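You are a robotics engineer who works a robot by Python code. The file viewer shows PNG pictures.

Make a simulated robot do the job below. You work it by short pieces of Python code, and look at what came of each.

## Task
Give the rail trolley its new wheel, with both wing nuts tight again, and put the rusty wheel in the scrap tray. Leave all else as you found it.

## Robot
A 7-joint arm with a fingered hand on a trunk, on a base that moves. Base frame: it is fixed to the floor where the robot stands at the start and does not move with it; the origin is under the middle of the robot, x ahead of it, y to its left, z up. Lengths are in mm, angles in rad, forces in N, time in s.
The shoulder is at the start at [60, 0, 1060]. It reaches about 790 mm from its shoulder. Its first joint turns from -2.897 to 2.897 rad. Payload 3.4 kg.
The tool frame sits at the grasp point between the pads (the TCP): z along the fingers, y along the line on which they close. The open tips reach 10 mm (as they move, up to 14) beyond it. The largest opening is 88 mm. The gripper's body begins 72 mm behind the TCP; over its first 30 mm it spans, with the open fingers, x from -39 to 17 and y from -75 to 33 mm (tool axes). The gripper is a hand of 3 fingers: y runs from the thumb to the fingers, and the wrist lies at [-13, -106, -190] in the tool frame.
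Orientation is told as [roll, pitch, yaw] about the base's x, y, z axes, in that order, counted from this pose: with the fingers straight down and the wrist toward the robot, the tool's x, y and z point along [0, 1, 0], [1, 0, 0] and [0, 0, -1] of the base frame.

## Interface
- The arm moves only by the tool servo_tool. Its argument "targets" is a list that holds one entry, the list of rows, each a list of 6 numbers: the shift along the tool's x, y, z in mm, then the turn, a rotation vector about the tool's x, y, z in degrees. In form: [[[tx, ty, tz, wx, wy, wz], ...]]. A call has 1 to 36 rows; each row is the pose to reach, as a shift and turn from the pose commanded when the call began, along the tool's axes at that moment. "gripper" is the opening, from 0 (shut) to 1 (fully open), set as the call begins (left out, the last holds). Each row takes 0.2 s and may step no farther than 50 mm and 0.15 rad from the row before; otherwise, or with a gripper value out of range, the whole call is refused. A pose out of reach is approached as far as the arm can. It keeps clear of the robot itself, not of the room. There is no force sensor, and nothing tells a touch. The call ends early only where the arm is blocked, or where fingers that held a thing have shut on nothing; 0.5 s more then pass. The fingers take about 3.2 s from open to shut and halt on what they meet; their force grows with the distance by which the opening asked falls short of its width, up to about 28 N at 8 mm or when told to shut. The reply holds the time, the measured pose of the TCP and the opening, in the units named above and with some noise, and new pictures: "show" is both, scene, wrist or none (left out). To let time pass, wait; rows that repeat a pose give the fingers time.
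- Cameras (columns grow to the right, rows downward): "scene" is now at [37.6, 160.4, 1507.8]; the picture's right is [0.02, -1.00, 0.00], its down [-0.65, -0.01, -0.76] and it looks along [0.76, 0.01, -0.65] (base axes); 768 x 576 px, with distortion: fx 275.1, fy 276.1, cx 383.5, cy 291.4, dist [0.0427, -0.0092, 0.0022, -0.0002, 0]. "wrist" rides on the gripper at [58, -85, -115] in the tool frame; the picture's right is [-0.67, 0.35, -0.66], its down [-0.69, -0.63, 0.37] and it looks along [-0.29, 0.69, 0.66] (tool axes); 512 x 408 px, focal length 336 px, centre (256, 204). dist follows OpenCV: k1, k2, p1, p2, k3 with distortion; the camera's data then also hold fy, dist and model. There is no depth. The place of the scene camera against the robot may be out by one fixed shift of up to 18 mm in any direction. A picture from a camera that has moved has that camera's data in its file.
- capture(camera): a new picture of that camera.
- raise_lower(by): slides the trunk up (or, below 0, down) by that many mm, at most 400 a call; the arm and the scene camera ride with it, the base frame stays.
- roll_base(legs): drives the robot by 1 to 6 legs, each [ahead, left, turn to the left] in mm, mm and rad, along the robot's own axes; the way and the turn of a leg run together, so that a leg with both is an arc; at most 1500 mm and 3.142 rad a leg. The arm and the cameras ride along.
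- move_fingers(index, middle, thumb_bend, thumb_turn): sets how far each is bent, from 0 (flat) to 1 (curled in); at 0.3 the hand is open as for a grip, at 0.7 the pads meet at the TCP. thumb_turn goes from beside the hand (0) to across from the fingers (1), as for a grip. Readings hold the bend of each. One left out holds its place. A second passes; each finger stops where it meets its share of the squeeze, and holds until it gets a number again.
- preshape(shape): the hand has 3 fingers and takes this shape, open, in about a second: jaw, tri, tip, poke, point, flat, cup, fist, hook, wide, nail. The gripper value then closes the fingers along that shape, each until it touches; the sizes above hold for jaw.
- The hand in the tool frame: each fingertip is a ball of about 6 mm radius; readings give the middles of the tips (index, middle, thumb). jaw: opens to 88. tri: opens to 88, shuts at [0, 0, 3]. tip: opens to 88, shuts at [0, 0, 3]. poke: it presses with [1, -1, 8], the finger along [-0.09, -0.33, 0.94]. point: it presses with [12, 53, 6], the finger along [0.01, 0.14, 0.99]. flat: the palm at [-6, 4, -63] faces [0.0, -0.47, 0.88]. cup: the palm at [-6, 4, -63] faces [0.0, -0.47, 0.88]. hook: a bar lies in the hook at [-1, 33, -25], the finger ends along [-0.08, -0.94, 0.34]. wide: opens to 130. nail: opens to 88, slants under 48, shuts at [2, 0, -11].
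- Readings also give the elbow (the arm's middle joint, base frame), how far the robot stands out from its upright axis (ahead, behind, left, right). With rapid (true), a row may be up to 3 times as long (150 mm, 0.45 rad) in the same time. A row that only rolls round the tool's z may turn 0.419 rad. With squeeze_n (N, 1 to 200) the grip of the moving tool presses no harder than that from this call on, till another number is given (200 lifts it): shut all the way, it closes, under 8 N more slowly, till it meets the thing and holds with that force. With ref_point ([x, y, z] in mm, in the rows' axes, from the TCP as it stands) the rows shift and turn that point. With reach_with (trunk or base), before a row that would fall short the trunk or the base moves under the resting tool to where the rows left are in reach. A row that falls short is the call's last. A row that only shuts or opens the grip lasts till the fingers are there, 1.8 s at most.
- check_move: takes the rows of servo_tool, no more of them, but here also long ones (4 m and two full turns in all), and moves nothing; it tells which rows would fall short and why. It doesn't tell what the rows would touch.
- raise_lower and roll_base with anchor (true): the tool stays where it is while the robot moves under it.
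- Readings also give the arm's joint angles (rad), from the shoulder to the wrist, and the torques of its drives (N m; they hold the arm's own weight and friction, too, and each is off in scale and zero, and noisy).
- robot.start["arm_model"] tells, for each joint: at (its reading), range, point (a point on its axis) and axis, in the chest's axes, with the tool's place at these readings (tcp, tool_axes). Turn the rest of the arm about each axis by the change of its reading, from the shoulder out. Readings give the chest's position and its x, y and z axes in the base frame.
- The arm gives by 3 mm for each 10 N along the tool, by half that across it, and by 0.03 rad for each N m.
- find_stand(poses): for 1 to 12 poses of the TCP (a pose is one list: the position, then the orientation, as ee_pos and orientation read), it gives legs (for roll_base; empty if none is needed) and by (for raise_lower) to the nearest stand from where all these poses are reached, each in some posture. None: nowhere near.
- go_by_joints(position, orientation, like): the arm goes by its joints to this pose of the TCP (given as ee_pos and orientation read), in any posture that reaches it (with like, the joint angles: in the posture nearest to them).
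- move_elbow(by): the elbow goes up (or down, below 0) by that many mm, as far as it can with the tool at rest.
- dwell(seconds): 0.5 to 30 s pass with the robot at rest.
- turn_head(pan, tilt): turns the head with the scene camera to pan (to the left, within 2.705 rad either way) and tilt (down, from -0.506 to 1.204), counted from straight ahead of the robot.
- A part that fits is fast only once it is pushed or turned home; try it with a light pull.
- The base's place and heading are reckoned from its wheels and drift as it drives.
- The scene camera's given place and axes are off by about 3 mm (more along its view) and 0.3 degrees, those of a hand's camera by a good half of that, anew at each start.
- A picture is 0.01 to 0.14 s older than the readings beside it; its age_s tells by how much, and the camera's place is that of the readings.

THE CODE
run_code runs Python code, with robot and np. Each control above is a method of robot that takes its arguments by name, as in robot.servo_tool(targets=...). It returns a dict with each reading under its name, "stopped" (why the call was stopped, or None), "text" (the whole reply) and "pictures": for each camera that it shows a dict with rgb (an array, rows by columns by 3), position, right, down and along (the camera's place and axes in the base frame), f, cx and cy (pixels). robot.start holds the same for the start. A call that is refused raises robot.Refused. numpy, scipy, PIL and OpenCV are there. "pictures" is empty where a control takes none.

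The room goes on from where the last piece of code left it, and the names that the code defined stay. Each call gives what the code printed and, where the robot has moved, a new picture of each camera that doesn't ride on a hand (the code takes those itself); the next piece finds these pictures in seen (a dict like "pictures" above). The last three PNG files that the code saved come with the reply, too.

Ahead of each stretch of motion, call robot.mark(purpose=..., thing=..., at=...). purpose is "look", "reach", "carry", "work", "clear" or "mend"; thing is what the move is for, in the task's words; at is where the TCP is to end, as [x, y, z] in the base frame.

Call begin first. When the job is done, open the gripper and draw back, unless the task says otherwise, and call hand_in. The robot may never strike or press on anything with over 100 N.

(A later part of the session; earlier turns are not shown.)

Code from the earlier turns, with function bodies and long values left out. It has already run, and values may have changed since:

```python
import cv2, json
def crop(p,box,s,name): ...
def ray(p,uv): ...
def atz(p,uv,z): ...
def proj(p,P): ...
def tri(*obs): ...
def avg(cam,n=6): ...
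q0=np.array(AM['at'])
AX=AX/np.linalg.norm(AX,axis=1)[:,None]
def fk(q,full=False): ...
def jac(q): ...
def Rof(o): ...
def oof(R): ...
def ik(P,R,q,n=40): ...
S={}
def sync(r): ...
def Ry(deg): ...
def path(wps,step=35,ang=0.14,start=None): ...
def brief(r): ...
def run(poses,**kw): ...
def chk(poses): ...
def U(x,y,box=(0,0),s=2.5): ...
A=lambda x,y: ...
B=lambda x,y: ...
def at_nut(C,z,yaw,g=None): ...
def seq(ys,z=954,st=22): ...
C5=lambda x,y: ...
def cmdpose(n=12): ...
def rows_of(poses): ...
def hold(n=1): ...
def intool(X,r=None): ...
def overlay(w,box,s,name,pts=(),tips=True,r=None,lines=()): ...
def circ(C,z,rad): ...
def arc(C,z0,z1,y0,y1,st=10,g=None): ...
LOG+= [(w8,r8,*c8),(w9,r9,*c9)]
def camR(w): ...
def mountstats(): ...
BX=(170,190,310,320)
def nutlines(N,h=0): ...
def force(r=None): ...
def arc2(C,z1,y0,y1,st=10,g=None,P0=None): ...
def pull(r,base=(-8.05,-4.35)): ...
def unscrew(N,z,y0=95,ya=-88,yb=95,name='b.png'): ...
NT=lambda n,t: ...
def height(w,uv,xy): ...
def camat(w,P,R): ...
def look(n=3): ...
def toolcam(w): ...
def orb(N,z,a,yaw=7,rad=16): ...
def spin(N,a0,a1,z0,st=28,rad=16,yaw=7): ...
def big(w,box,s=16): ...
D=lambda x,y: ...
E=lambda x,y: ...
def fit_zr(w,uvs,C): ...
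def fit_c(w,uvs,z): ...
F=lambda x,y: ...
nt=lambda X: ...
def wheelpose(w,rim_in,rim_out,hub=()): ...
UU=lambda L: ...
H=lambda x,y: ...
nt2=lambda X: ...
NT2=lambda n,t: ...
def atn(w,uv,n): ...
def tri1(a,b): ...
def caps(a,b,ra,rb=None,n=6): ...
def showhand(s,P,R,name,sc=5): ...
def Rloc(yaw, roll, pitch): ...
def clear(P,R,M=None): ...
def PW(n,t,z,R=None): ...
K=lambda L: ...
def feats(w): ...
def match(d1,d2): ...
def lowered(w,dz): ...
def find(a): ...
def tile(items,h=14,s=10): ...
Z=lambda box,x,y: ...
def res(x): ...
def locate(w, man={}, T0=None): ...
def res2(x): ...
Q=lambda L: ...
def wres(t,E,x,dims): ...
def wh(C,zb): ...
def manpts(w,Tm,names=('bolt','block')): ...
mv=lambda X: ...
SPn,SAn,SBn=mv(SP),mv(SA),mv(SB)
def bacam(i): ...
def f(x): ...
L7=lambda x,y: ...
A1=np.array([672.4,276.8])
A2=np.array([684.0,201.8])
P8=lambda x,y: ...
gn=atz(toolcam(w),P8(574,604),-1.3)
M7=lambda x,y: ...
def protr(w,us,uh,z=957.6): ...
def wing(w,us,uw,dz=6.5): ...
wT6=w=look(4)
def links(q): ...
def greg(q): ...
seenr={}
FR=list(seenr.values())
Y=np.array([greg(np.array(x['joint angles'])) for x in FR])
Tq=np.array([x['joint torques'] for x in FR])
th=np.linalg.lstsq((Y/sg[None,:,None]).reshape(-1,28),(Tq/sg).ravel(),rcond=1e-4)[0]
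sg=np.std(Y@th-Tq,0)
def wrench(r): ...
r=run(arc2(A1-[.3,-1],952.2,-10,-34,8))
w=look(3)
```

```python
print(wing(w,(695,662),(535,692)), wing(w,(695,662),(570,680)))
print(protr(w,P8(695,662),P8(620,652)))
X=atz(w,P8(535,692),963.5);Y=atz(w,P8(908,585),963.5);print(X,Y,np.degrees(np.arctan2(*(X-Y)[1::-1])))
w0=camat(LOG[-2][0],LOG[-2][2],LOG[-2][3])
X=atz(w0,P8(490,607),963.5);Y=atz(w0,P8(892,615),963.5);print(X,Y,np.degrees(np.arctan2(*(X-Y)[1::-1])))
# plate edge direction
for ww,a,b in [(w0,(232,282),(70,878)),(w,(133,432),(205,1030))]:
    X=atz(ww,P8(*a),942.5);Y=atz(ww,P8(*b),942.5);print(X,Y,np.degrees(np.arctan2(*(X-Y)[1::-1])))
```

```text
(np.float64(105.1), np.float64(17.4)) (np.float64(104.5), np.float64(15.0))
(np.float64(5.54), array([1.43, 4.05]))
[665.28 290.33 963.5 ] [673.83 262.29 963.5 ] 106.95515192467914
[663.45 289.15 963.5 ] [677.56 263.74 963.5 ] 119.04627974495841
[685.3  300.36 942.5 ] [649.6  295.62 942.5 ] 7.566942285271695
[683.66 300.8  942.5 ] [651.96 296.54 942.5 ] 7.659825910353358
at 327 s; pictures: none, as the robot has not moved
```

```python
r=run(arc2(A1-[.3,-1],952.2,-34,-48,7))
print(wrench(r))
w=look(3)
overlay(w,BX,8,'w.png',tips=False)
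print(r['fingertips'])
```

```text
t 327.7 pos [677.2, 283.5, 953.2] yaw -46.7 err [4.13 4.83 1.  ] [ 0.19 -0.29  1.3 ] open 7.0 stop None
   tips [[5.1, 1.9, 1.2], [-9.4, 12.1, 4.8], [-6.8, -13.1, 1.5]] q [0.152, 0.091, 0.679, 1.848, -0.745, 1.25, 1.742] tau [1.21, -4.88, -1.18, -1.65, 0.12, 2.48, -0.05]
[-10.8   -1.03   0.38  -0.01  -0.     0.31]
[[5.1, 1.9, 1.2], [-9.4, 12.1, 4.8], [-6.8, -13.1, 1.5]]
at 328 s; pictures: scene, w.png
```

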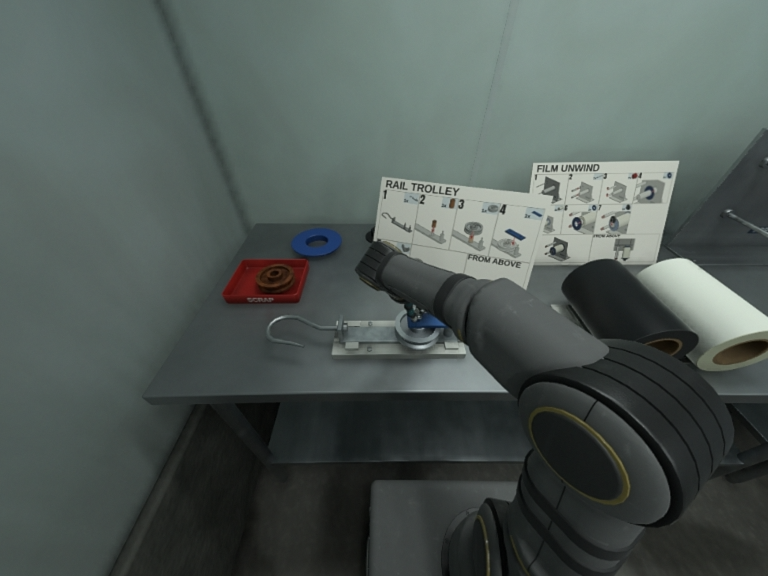

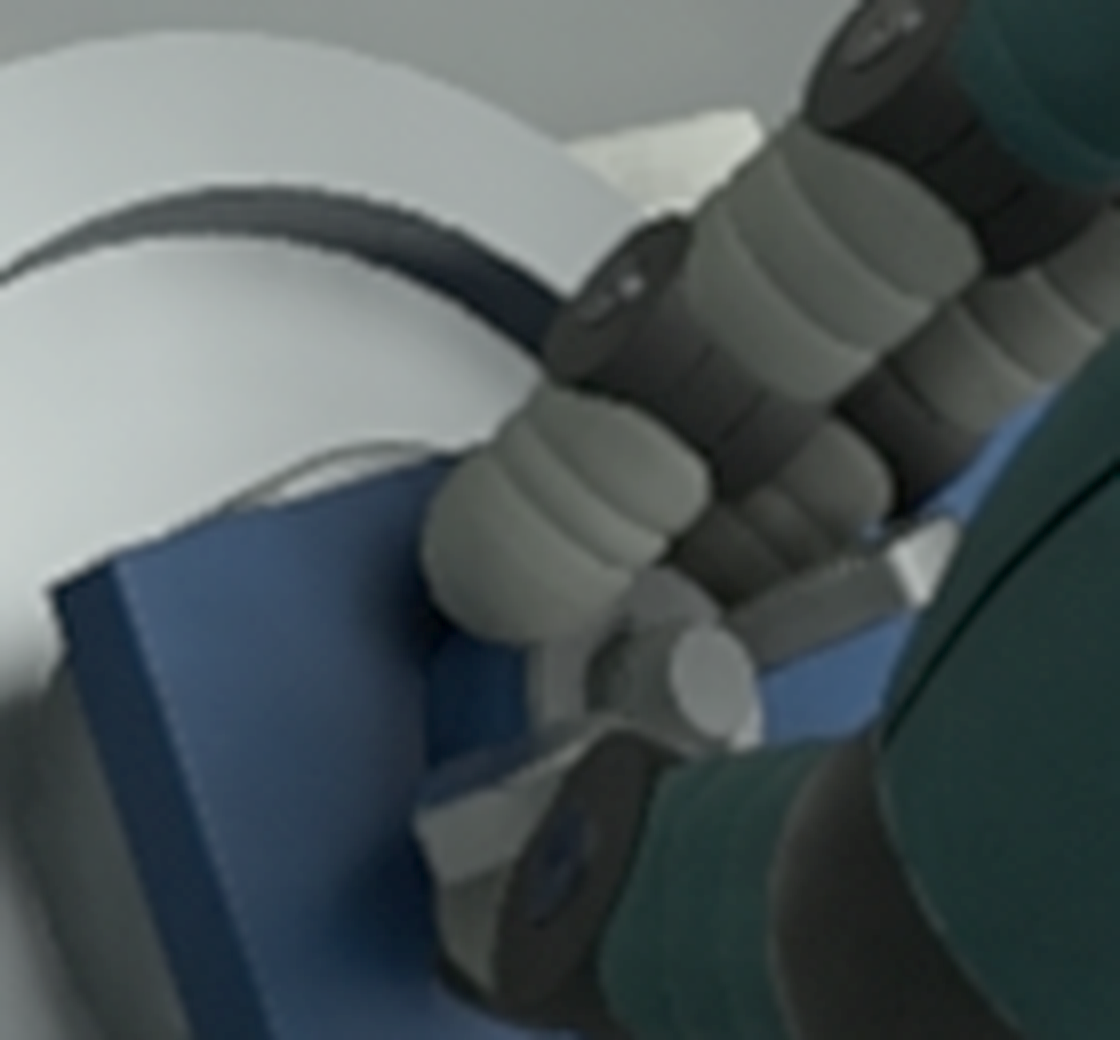

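```python
for ww,us,ut,ul in [(w0,(668,642),(892,615),(335,645)),(camat(LOG[-2][0],LOG[-2][2],LOG[-2][3]),(695,662),(908,585),(378,755)),(w,(714,683),(908,575),(430,850))]:
    c=atz(ww,P8(*us),957.6);X=atz(ww,P8(*ut),963.5);Y=atz(ww,P8(*ul),956.5)
    print(c,np.degrees(np.arctan2(*(c-X)[1::-1])),np.linalg.norm((c-X)[:2]),np.degrees(np.arctan2(*(Y-c)[1::-1])),np.linalg.norm((c-Y)[:2]))
print(SAn, r['text'])
```

```text
[671.5  274.16 957.6 ] 120.1604888216412 12.053233621387713 119.16919901803143 21.60493991322459
[669.65 274.02 957.6 ] 109.60525884682872 12.44476332868301 106.86344002689252 21.953317269077118
[667.46 273.72 957.6 ] 105.05286206701886 12.045241955206235 102.99595876166491 21.70003885376733
[716.6   49.07] time_s: 327.7
ee_pos: [677.2, 283.5, 953.2]
orientation: [0.006, -0.001, -0.815]
opening: 7.0
shape: jaw
bend: [0.72, 0.62, 0.64, 1.0]
fingertips: [[5.1, 1.9, 1.2], [-9.4, 12.1, 4.8], [-6.8, -13.1, 1.5]]
joint angles: [0.152, 0.091, 0.679, 1.848, -0.745, 1.25, 1.742]
joint torques: [1.21, -4.88, -1.18, -1.65, 0.12, 2.48, -0.05]
elbow: [354.4, 155.1, 1217.0]
joints allow a turn about the tool's z of: [1.222, -3.84]
trunk travel left (down, up): [-433.0, 157.0]
robot x, y, heading: [250.6, 125.1, 0.145]
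stands out: [480.0, 276.0, 279.0, 262.0]
chest position: [248.6, 128.0, 960.1]
chest axes: [[0.9899, 0.142, -0.0008], [-0.142, 0.9899, -0.0015], [0.0006, 0.0016, 1.0]]
head pan, tilt: [0.002, 0.75]
at 328 s; pictures: none, as the robot has not moved
```

```python
C1=A1-[.3,-1]
robot.mark(purpose='clear',thing='left wing nut',at=[672.4,277.8,988])
ps=[at_nut(C1,952.2,-46),at_nut(C1,952.4,-39),at_nut(C1,953,-31),at_nut(C1,956,-23),at_nut(C1,964,-15),at_nut(C1,976,-7),at_nut(C1,988,0)]
r=run(ps,gripper=0.36)
w=look(3);overlay(w,(120,170,330,380),5,'w1.png',tips=False)
SB=SAn+[1,-3]
robot.mark(purpose='reach',thing='right wing nut',at=[SB[0],SB[1],870.2])
P1,R1=at_nut(np.array([700,130.]),988,2);P2,_=at_nut(SB+[-2,12],945,2);P3,_=at_nut(SB,915,2);P4,_=at_nut(SB,897,2)
r=run(path([(P1,R1,40),(P2,R1,35),(P3,R1,25),(P4,R1,12)]))
w=look(3);overlay(w,(140,220,280,350),8,'w.png',tips=False,lines=[circ(SB,872,8.5)])
```

```text
t 329.8 pos [672.6, 278.9, 988.8] yaw 0.1 err [ 0.5 -0.2  0.8] [0.   0.   0.06] open 32.3 stop None
   tips [[5.0, 21.2, 4.4], [-9.7, 21.9, 2.8], [0.6, -23.7, 2.4]] q [0.202, -0.227, 0.461, 2.016, -0.216, 0.744, 0.536] tau [-0.3, -3.67, -0.72, -5.07, -0.09, -0.46, 0.02]
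t 332.6 pos [716.9, 46.0, 896.8] yaw 2.0 err [-0.65 -1.37 -0.2 ] [0.1  0.29 0.01] open 32.3 stop None
   tips [[5.0, 21.2, 4.4], [-9.7, 21.9, 2.8], [0.6, -23.7, 2.4]] q [0.253, 0.026, -0.223, 2.089, 0.51, 0.471, -0.759] tau [-0.33, -5.32, 0.24, -4.59, 0.21, -0.37, 0.01]
at 333 s; pictures: scene, w1.png, w.png
```

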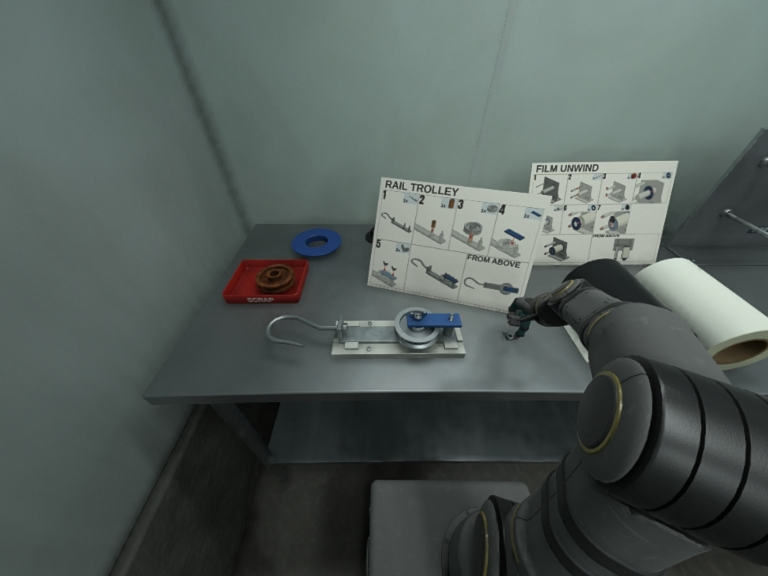

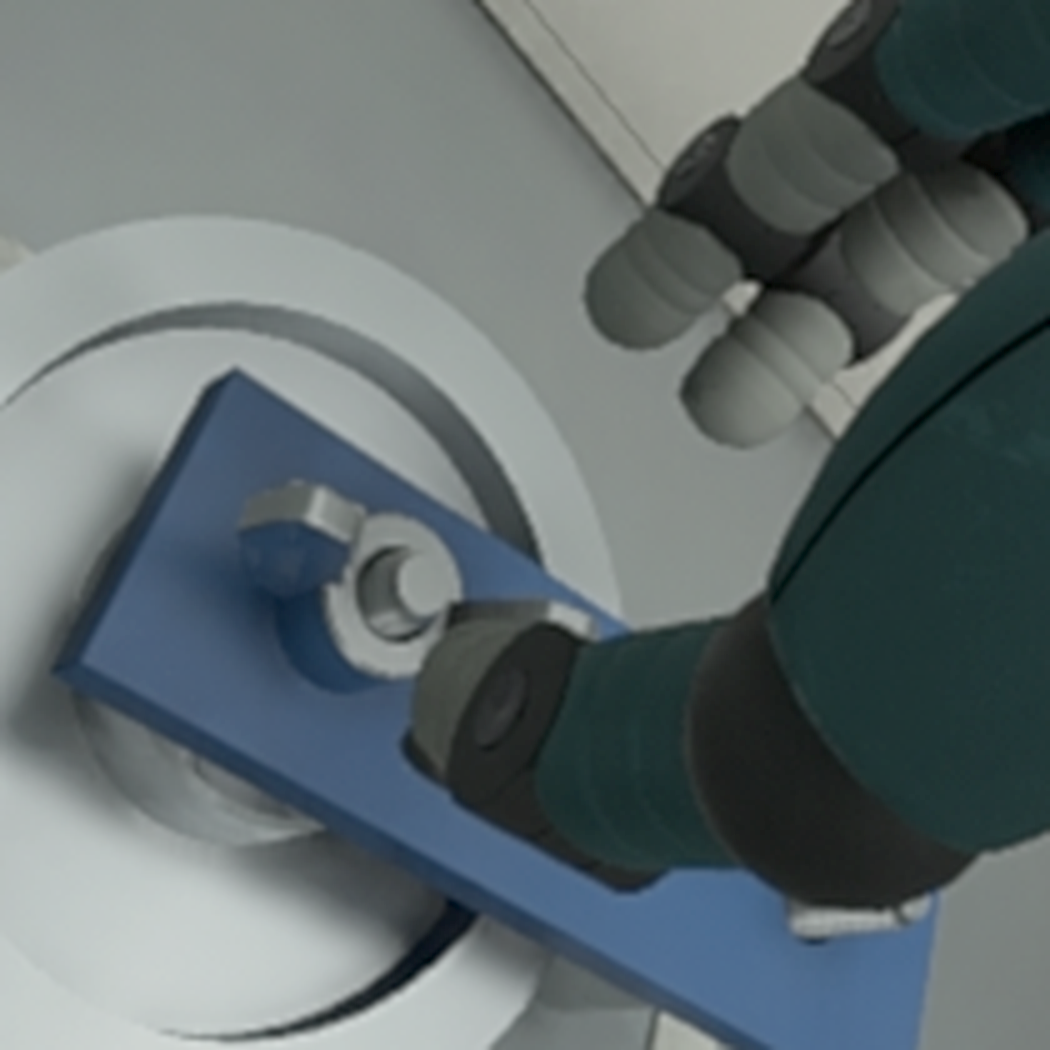

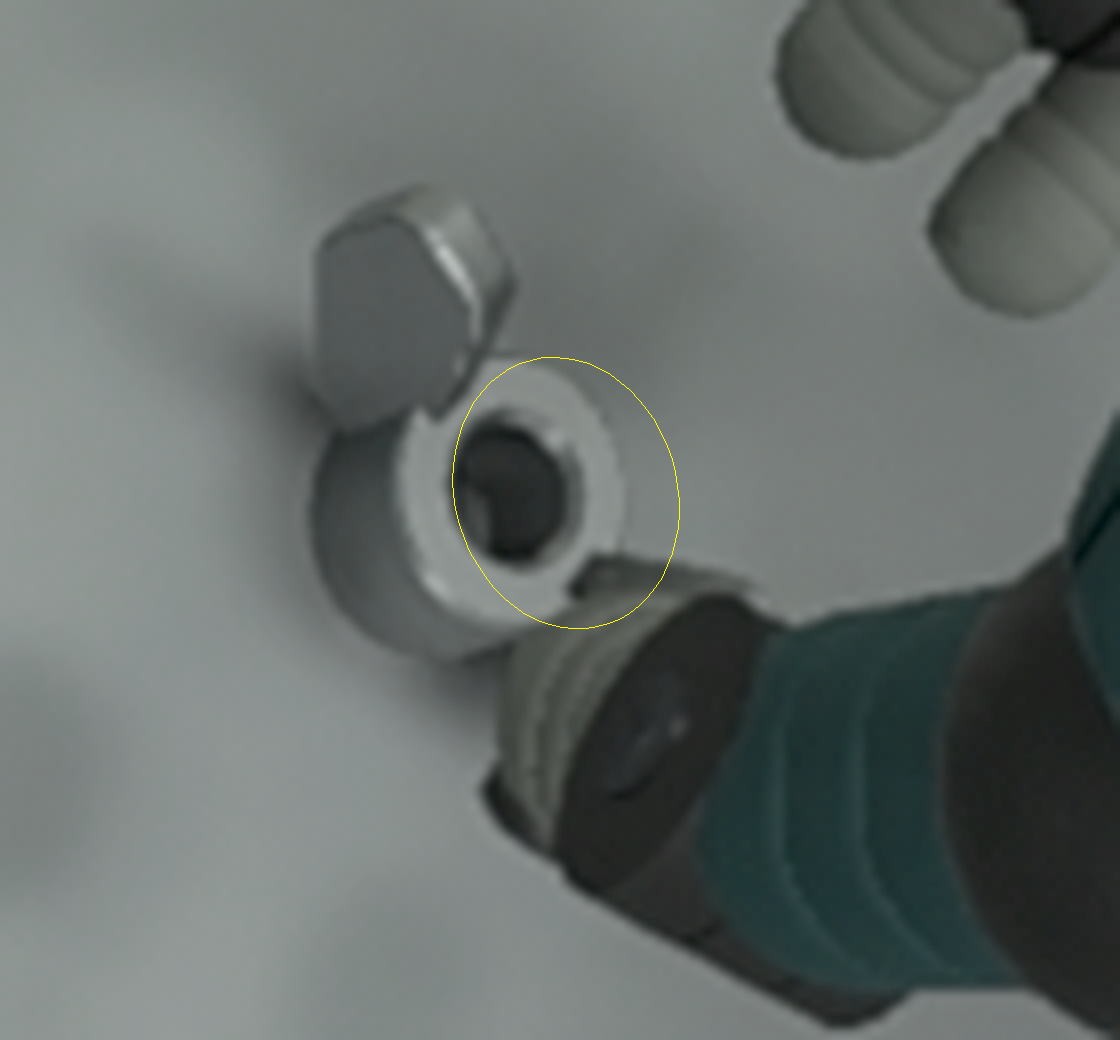

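```python
w1=camat(LOG[-2][0],LOG[-2][2],LOG[-2][3]);B5=(120,170,330,380)
c=atz(w1,U(424,588,B5,5),957.6);X=atz(w1,U(315,505,B5,5),964.1);print('left',c,np.degrees(np.arctan2(*(X-c)[1::-1])),np.linalg.norm((X-c)[:2]),protr(w1,U(424,588,B5,5),U(396,595,B5,5)))
c=atz(w,E(513,490),872);print(c)
X=atz(w,E(458,398),872);Y=atz(w,E(588,575),872);print(X,Y,np.degrees(np.arctan2(*(X-Y)[1::-1])))
X=atz(w,E(442,212),884.5);print(X,np.degrees(np.arctan2(*(X-c)[1::-1])),np.linalg.norm((X-c)[:2]))
```

```text
left [670.21 276.86 957.6 ] 105.39053609989001 17.21099698708226 (np.float64(5.06), array([0.21, 0.57]))
[714.91  49.26 872.  ]
[716.99  55.56 872.  ] [714.12  42.02 872.  ] 78.01095824385118
[717.51  66.81 884.5 ] 81.57975095232649 17.745113291502342
at 333 s; pictures: none, as the robot has not moved
```

```python
N=c[:2].copy()
P1,R1=at_nut(N,882,-13);P2,_=at_nut(N,870.2,-13)
r=run(path([(P1,R1,8),(P2,R1,6)]),gripper=0.27)
w=look(3);overlay(w,BX,8,'w1.png',tips=False,lines=[circ(N,872,8.5)])
```

```text
t 333.8 pos [714.9, 50.2, 870.1] yaw -12.5 err [-0.3  -0.33 -0.1 ] [-0.22  0.34  0.45] open 22.5 stop None
   tips [[4.7, 18.0, 3.0], [-9.0, 17.7, 2.7], [0.1, -17.4, 2.6]] q [0.182, 0.035, -0.199, 2.178, 0.037, 0.29, -0.047] tau [0.15, -5.07, 0.07, -3.75, 0.06, -0.43, -0.01]
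at 334 s; pictures: scene, w1.png
```

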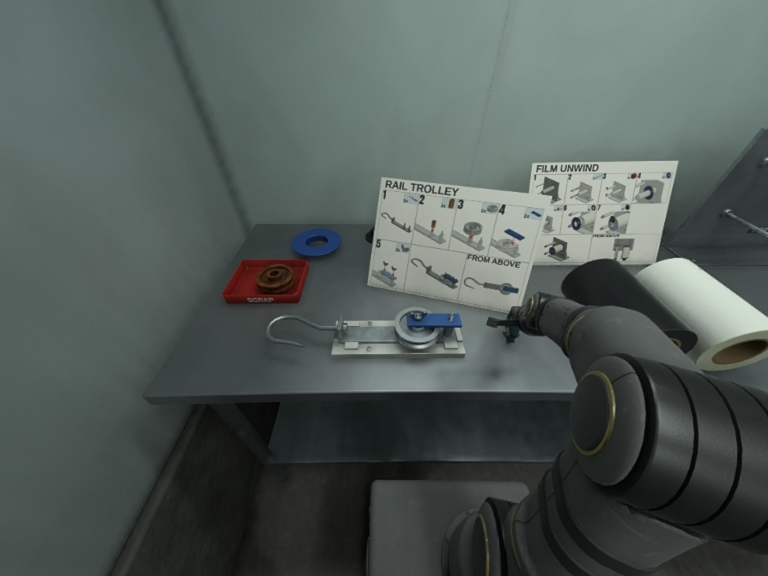

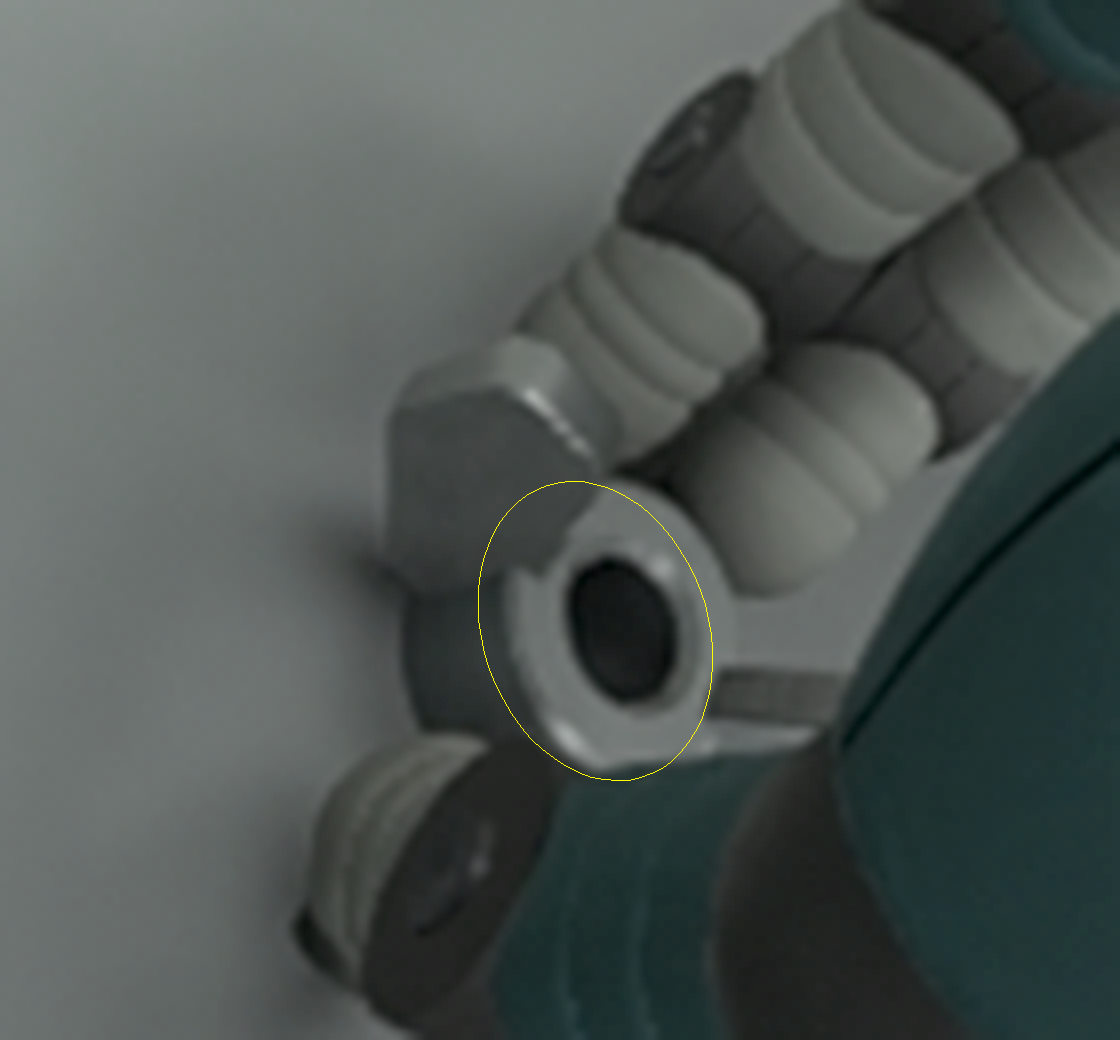

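```python
r=run(hold(1),gripper=0,squeeze_n=9)
w=look(3);overlay(w,BX,8,'w1.png',tips=False,lines=[circ(N,872,8.5)])
def route(yend):
    wp=[at_nut(N,886,-13)+(8,),at_nut(N,915,-5)+(20,),at_nut(N+[-6,25],975,30)+(30,),at_nut(np.array([694,150.]),992,65)+(30,),at_nut(A2,985,yend)+(25,)]
    return path(wp)
ps=route(95);print(len(ps));chk(ps)
```

```text
t 335.5 pos [714.7, 50.1, 870.2] yaw -12.6 err [-0.5  -0.43  0.  ] [-0.22  0.34  0.4 ] open 7.3 stop None
   tips [[5.0, 9.0, 3.7], [-9.0, 10.8, 3.3], [-0.4, -11.0, 3.5]] q [0.182, 0.033, -0.199, 2.178, 0.037, 0.291, -0.049] tau [-0.02, -4.51, 0.07, -3.97, -0.01, -0.26, 0.02]
18
every row is in reach
fingertips at the last pose, as now bent (base frame): [[677.0, 210.0, 982.0], [690.0, 214.0, 982.0], [683.0, 191.0, 982.0]]
at 335 s; pictures: scene, w1.png
```

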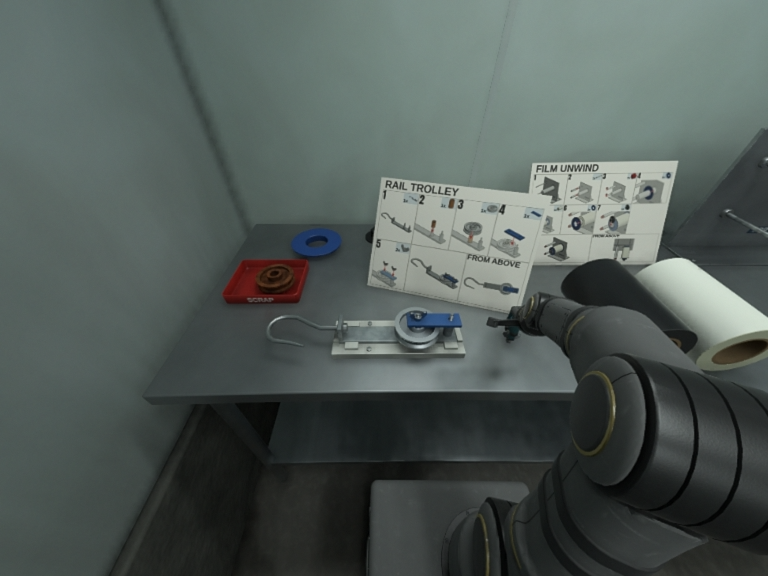

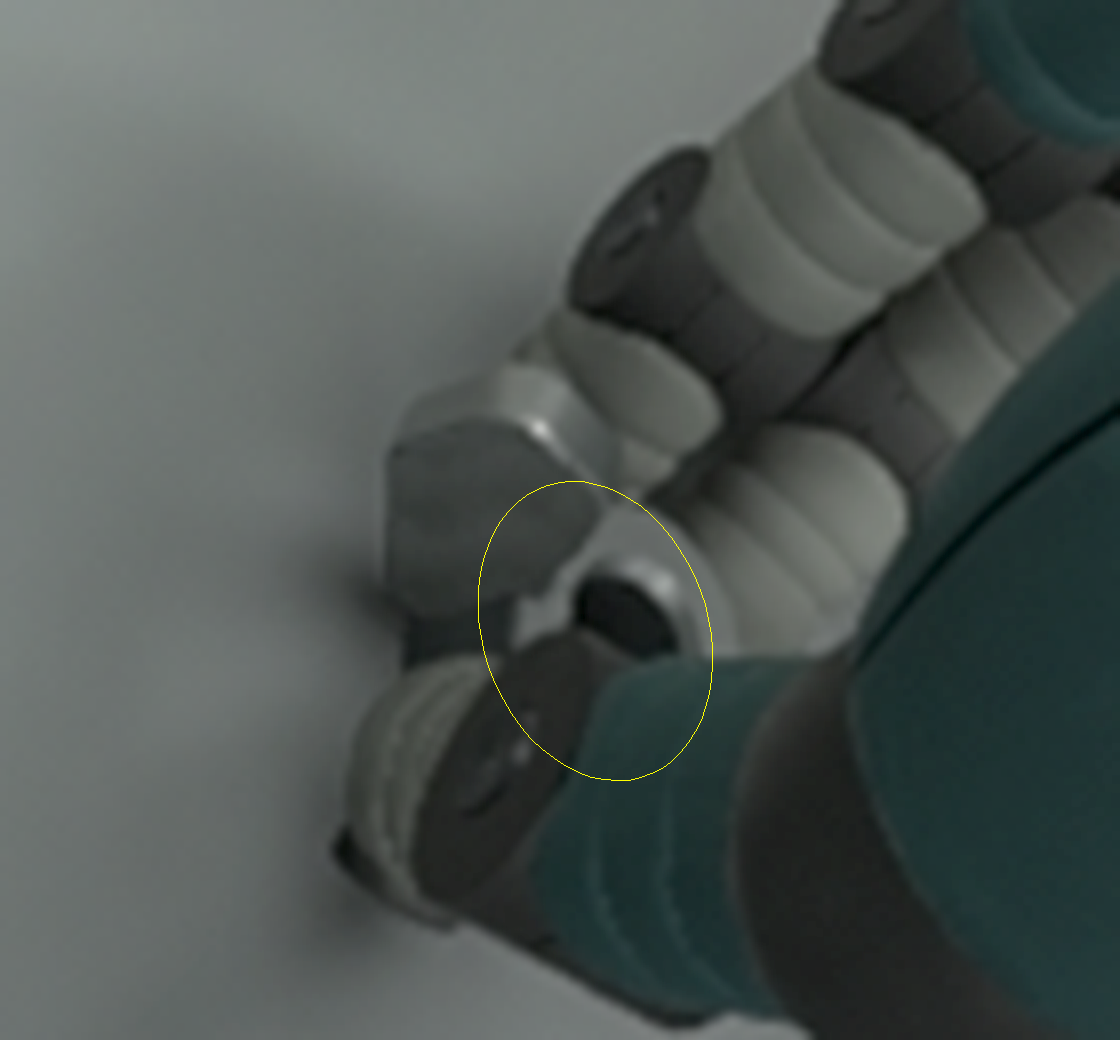

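```python
robot.mark(purpose='carry',thing='right wing nut',at=[A2[0],A2[1],955.2])
r=run(ps)
w=look(3);overlay(w,BX,8,'w1.png',tips=False,lines=[circ(A2,957.6,4)])
overlay(w,(100,150,340,390),4,'w.png',tips=False)
```

```text
t 339.7 pos [682.6, 201.6, 984.6] yaw 94.9 err [-0.1  -0.09 -0.4 ] [-0.22  0.5  -0.12] open 6.8 stop None
   tips [[4.0, 9.8, 3.3], [-9.0, 10.8, 3.3], [-0.4, -11.0, 3.5]] q [0.106, 0.222, -0.152, 1.566, 0.66, 1.527, -1.855] tau [-0.04, -7.17, 0.24, -4.72, 0.4, 0.22, 0.01]
at 340 s; pictures: scene, w1.png, w.png
```

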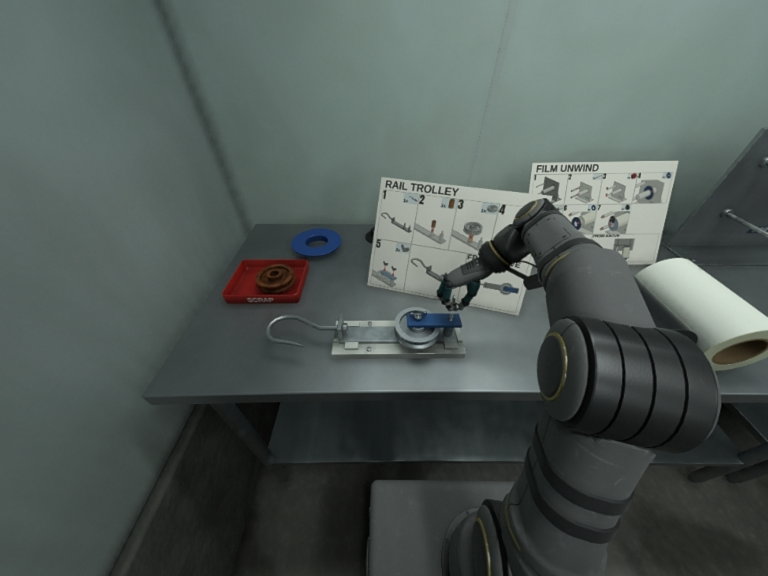

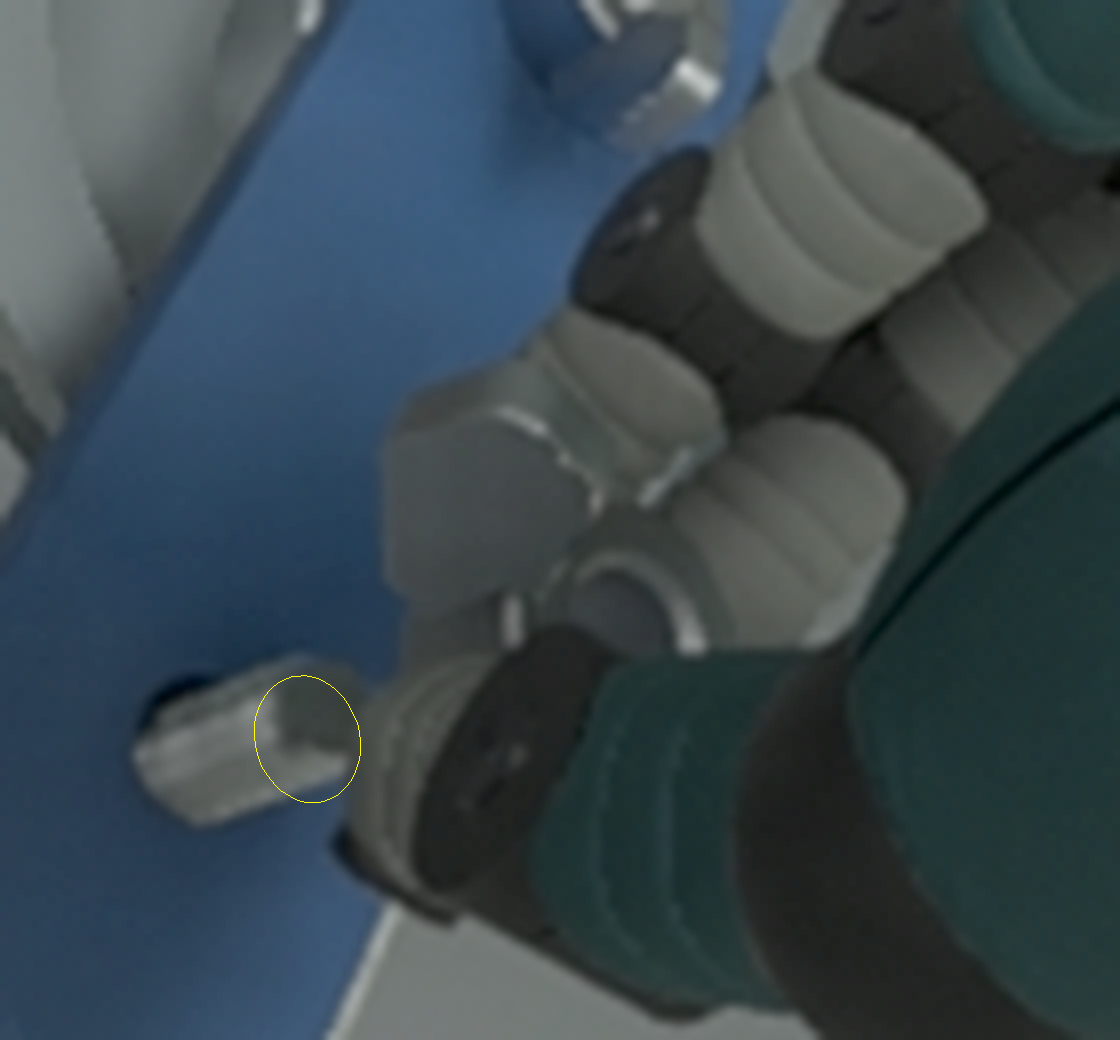

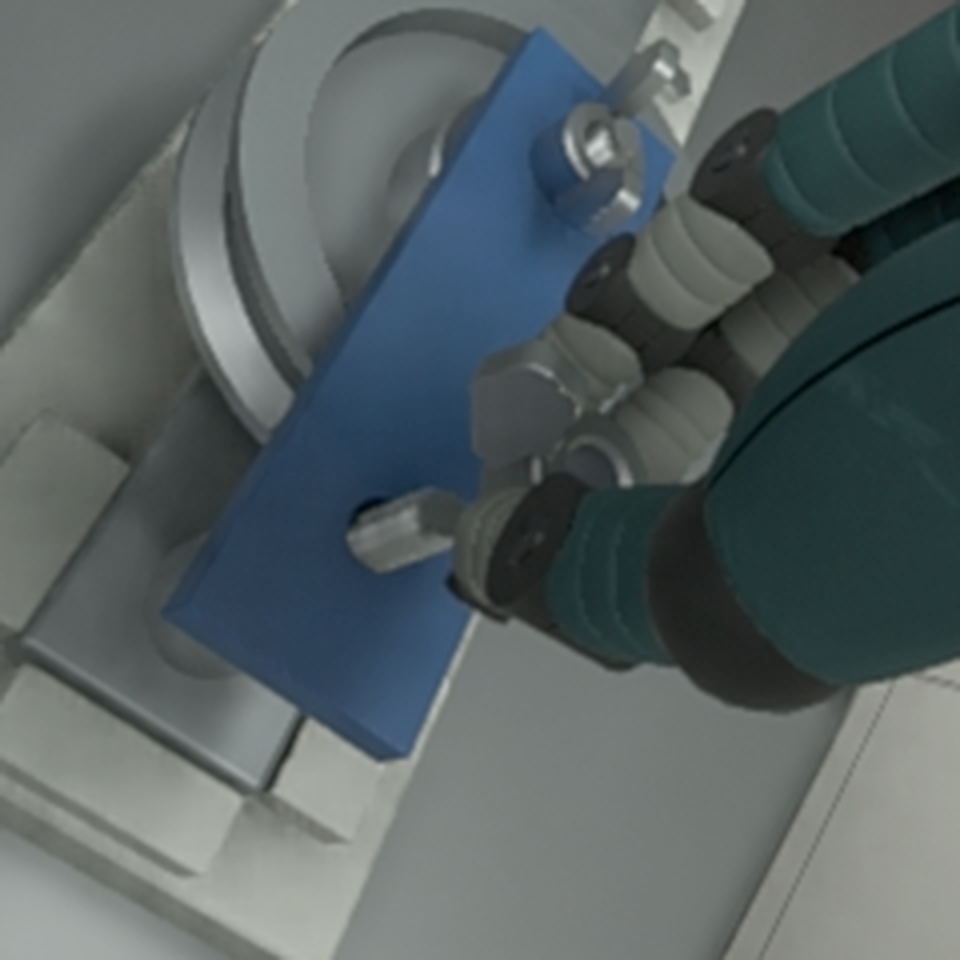

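```python
print('old gn',gn)
gn=atz(toolcam(w),P8(630,638),-1.3);print(gn);gn[2]=0
st=atz(w,P8(320,710),957.6);print(st, atz(w,P8(196,762),942.5))
hubc=S['P']+S['R']@(gn+[0,0,-1.3])
overlay(w,BX,8,'w1.png',tips=False,lines=[circ(st[:2],957.6,3.1),circ(st[:2],956.6,4),circ(st[:2],942.5,4),circ(hubc[:2],hubc[2],8.5),circ(hubc[:2],hubc[2],5)])
```

```text
old gn [0.51 0.41 0.  ]
[-3.65  1.33 -1.3 ]
[683.6  203.88 957.6 ] [683.83 203.83 942.5 ]
at 340 s; pictures: w1.png
```

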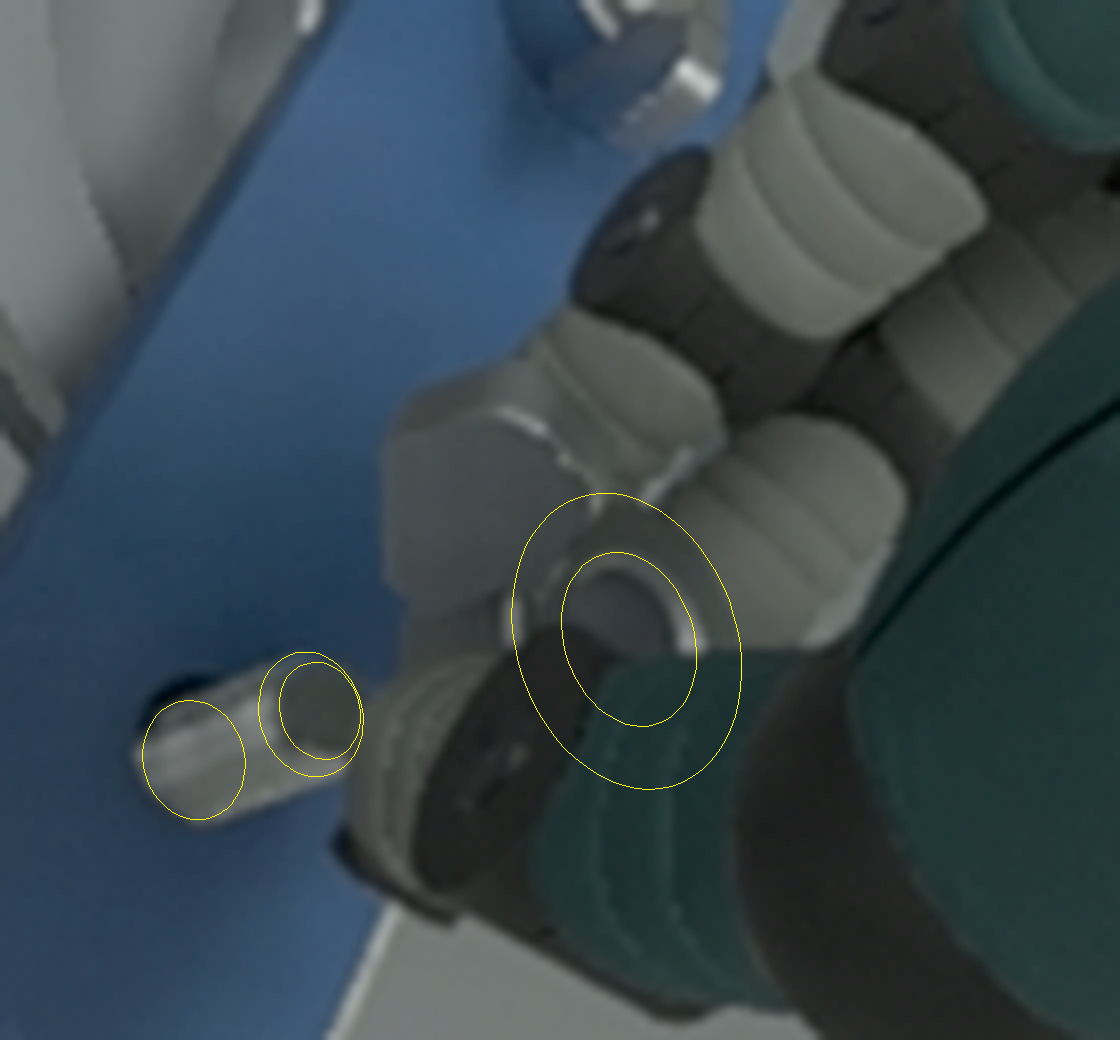

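```python
gn=np.array([-3.4,0.95,0]);C2=np.array([683.7,203.7])
P1,R1=at_nut(C2,972,95,gn);P2,_=at_nut(C2,961.5,95,gn)
r=run(path([(P1,R1,7),(P2,R1,3.5)]))
print(wrench(r))
w=look(3);hubc=S['P']+S['R']@(gn+[0,0,-1.8])
overlay(w,BX,8,'w1.png',tips=False,lines=[circ(C2,957.6,3.1),circ(hubc[:2],hubc[2],8.5)])
overlay(w,BX,8,'w.png',tips=False)
```

```text
t 341.3 pos [680.1, 201.4, 962.2] yaw 94.9 err [-0.3  -1.06  0.7 ] [-0.22  0.5  -0.12] open 7.2 stop None
   tips [[5.4, 9.6, 3.8], [-9.3, 11.4, 4.3], [2.8, -10.8, 2.8]] q [0.106, 0.229, -0.148, 1.63, 0.665, 1.47, -1.897] tau [0.26, -7.73, -0.14, -4.27, 0.35, 0.11, 0.0]
[-0.17 -0.31  0.2  -0.01 -0.02 -0.01]
at 341 s; pictures: scene, w1.png, w.png
```

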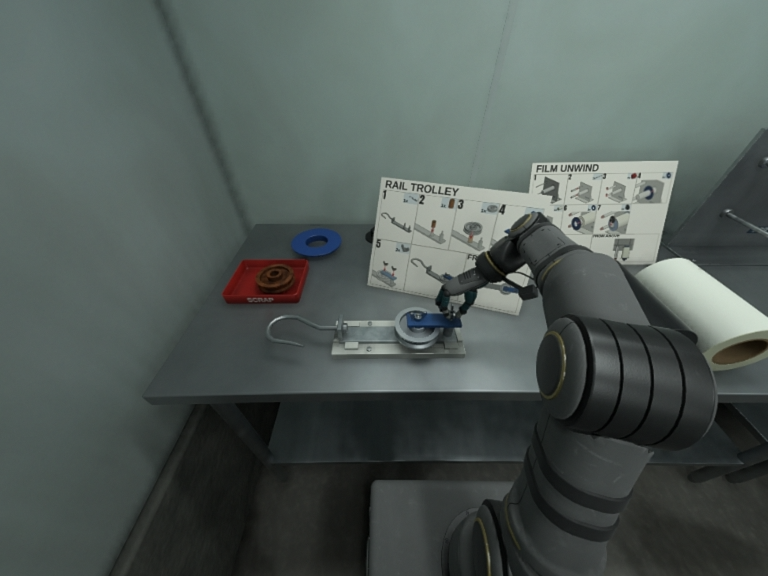

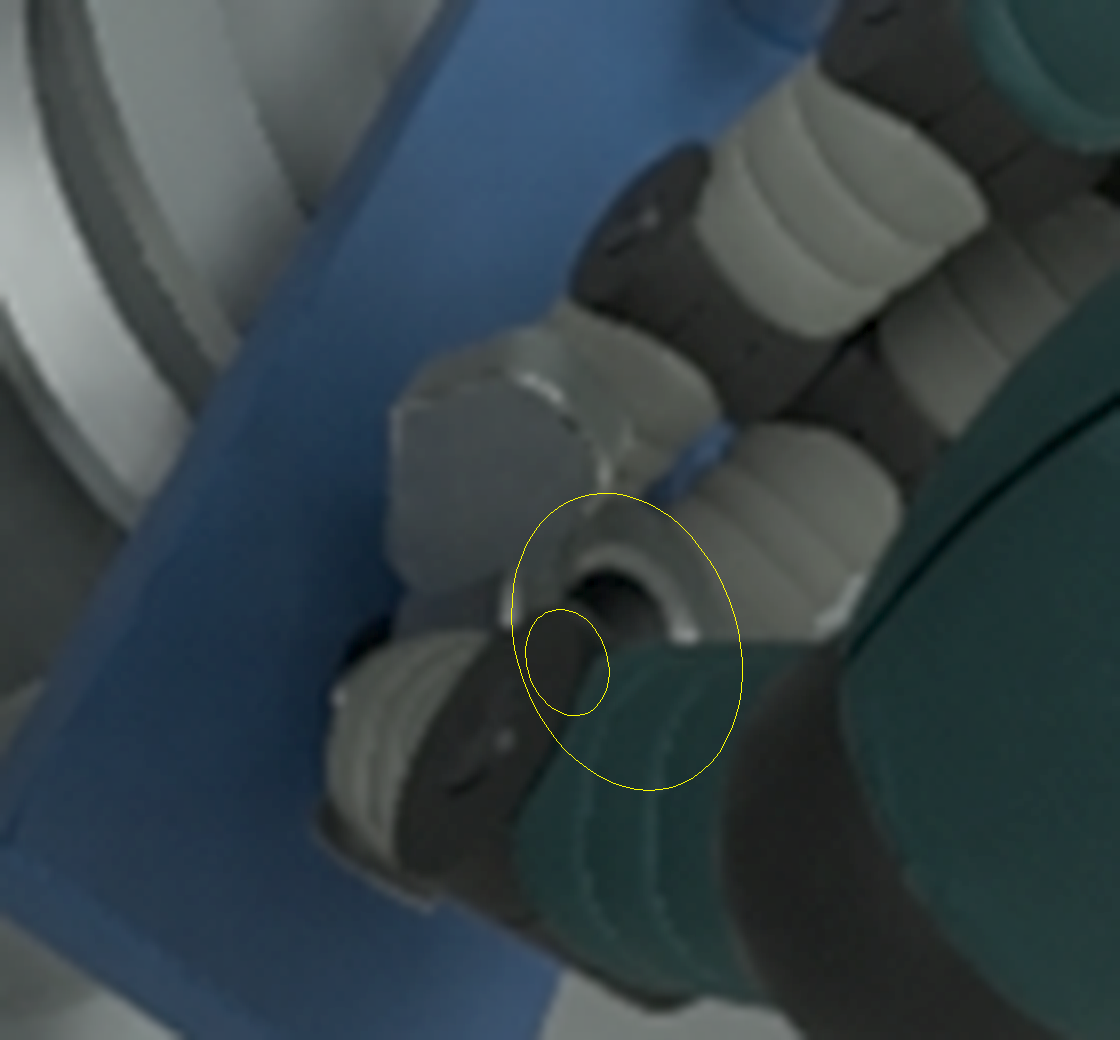

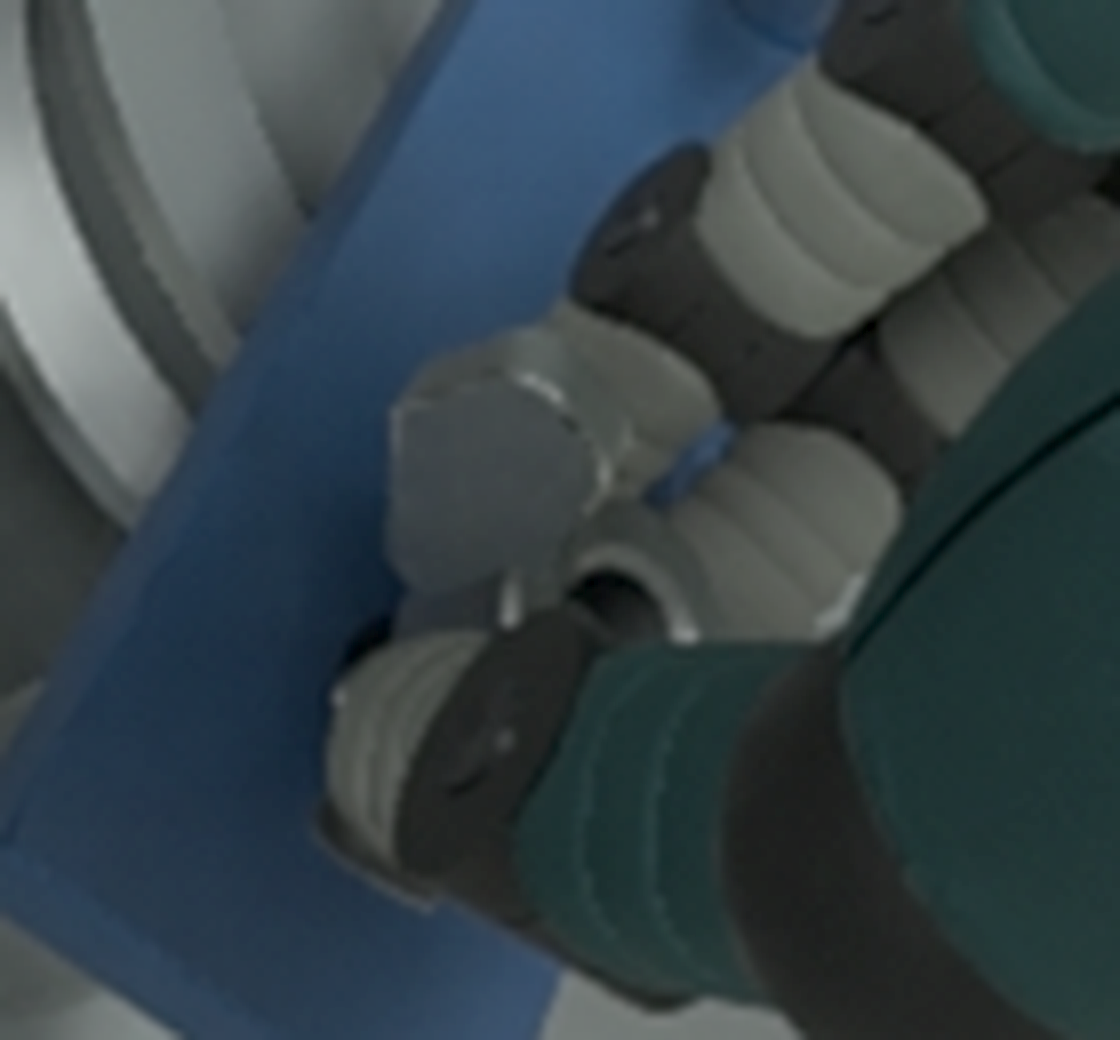

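```python
gn=np.array([-2.4,1.1,0])
P2,R1=at_nut(C2,955.0,95,gn)
r=run(path([(P2,R1,2.3)]))
print(wrench(r))
w=look(3);hubc=S['P']+S['R']@(gn+[0,0,-1.8])
overlay(w,BX,8,'w1.png',tips=False,lines=[circ(C2,957.6,3.1),circ(hubc[:2],hubc[2],8.5)])
overlay(w,BX,8,'w.png',tips=False)
```

```text
t 342.6 pos [679.7, 202.1, 955.2] yaw 94.9 err [-1.71 -0.3   0.2 ] [-0.1   0.51 -0.12] open 6.9 stop None
   tips [[5.6, 9.2, 4.3], [-9.0, 9.8, 3.1], [0.4, -11.3, 3.5]] q [0.106, 0.234, -0.147, 1.644, 0.667, 1.456, -1.908] tau [-0.26, -6.59, 0.39, -4.24, 0.48, -0.49, -0.07]
[-2.93  1.18  3.    0.02 -0.   -0.01]
at 343 s; pictures: scene, w1.png, w.png
```

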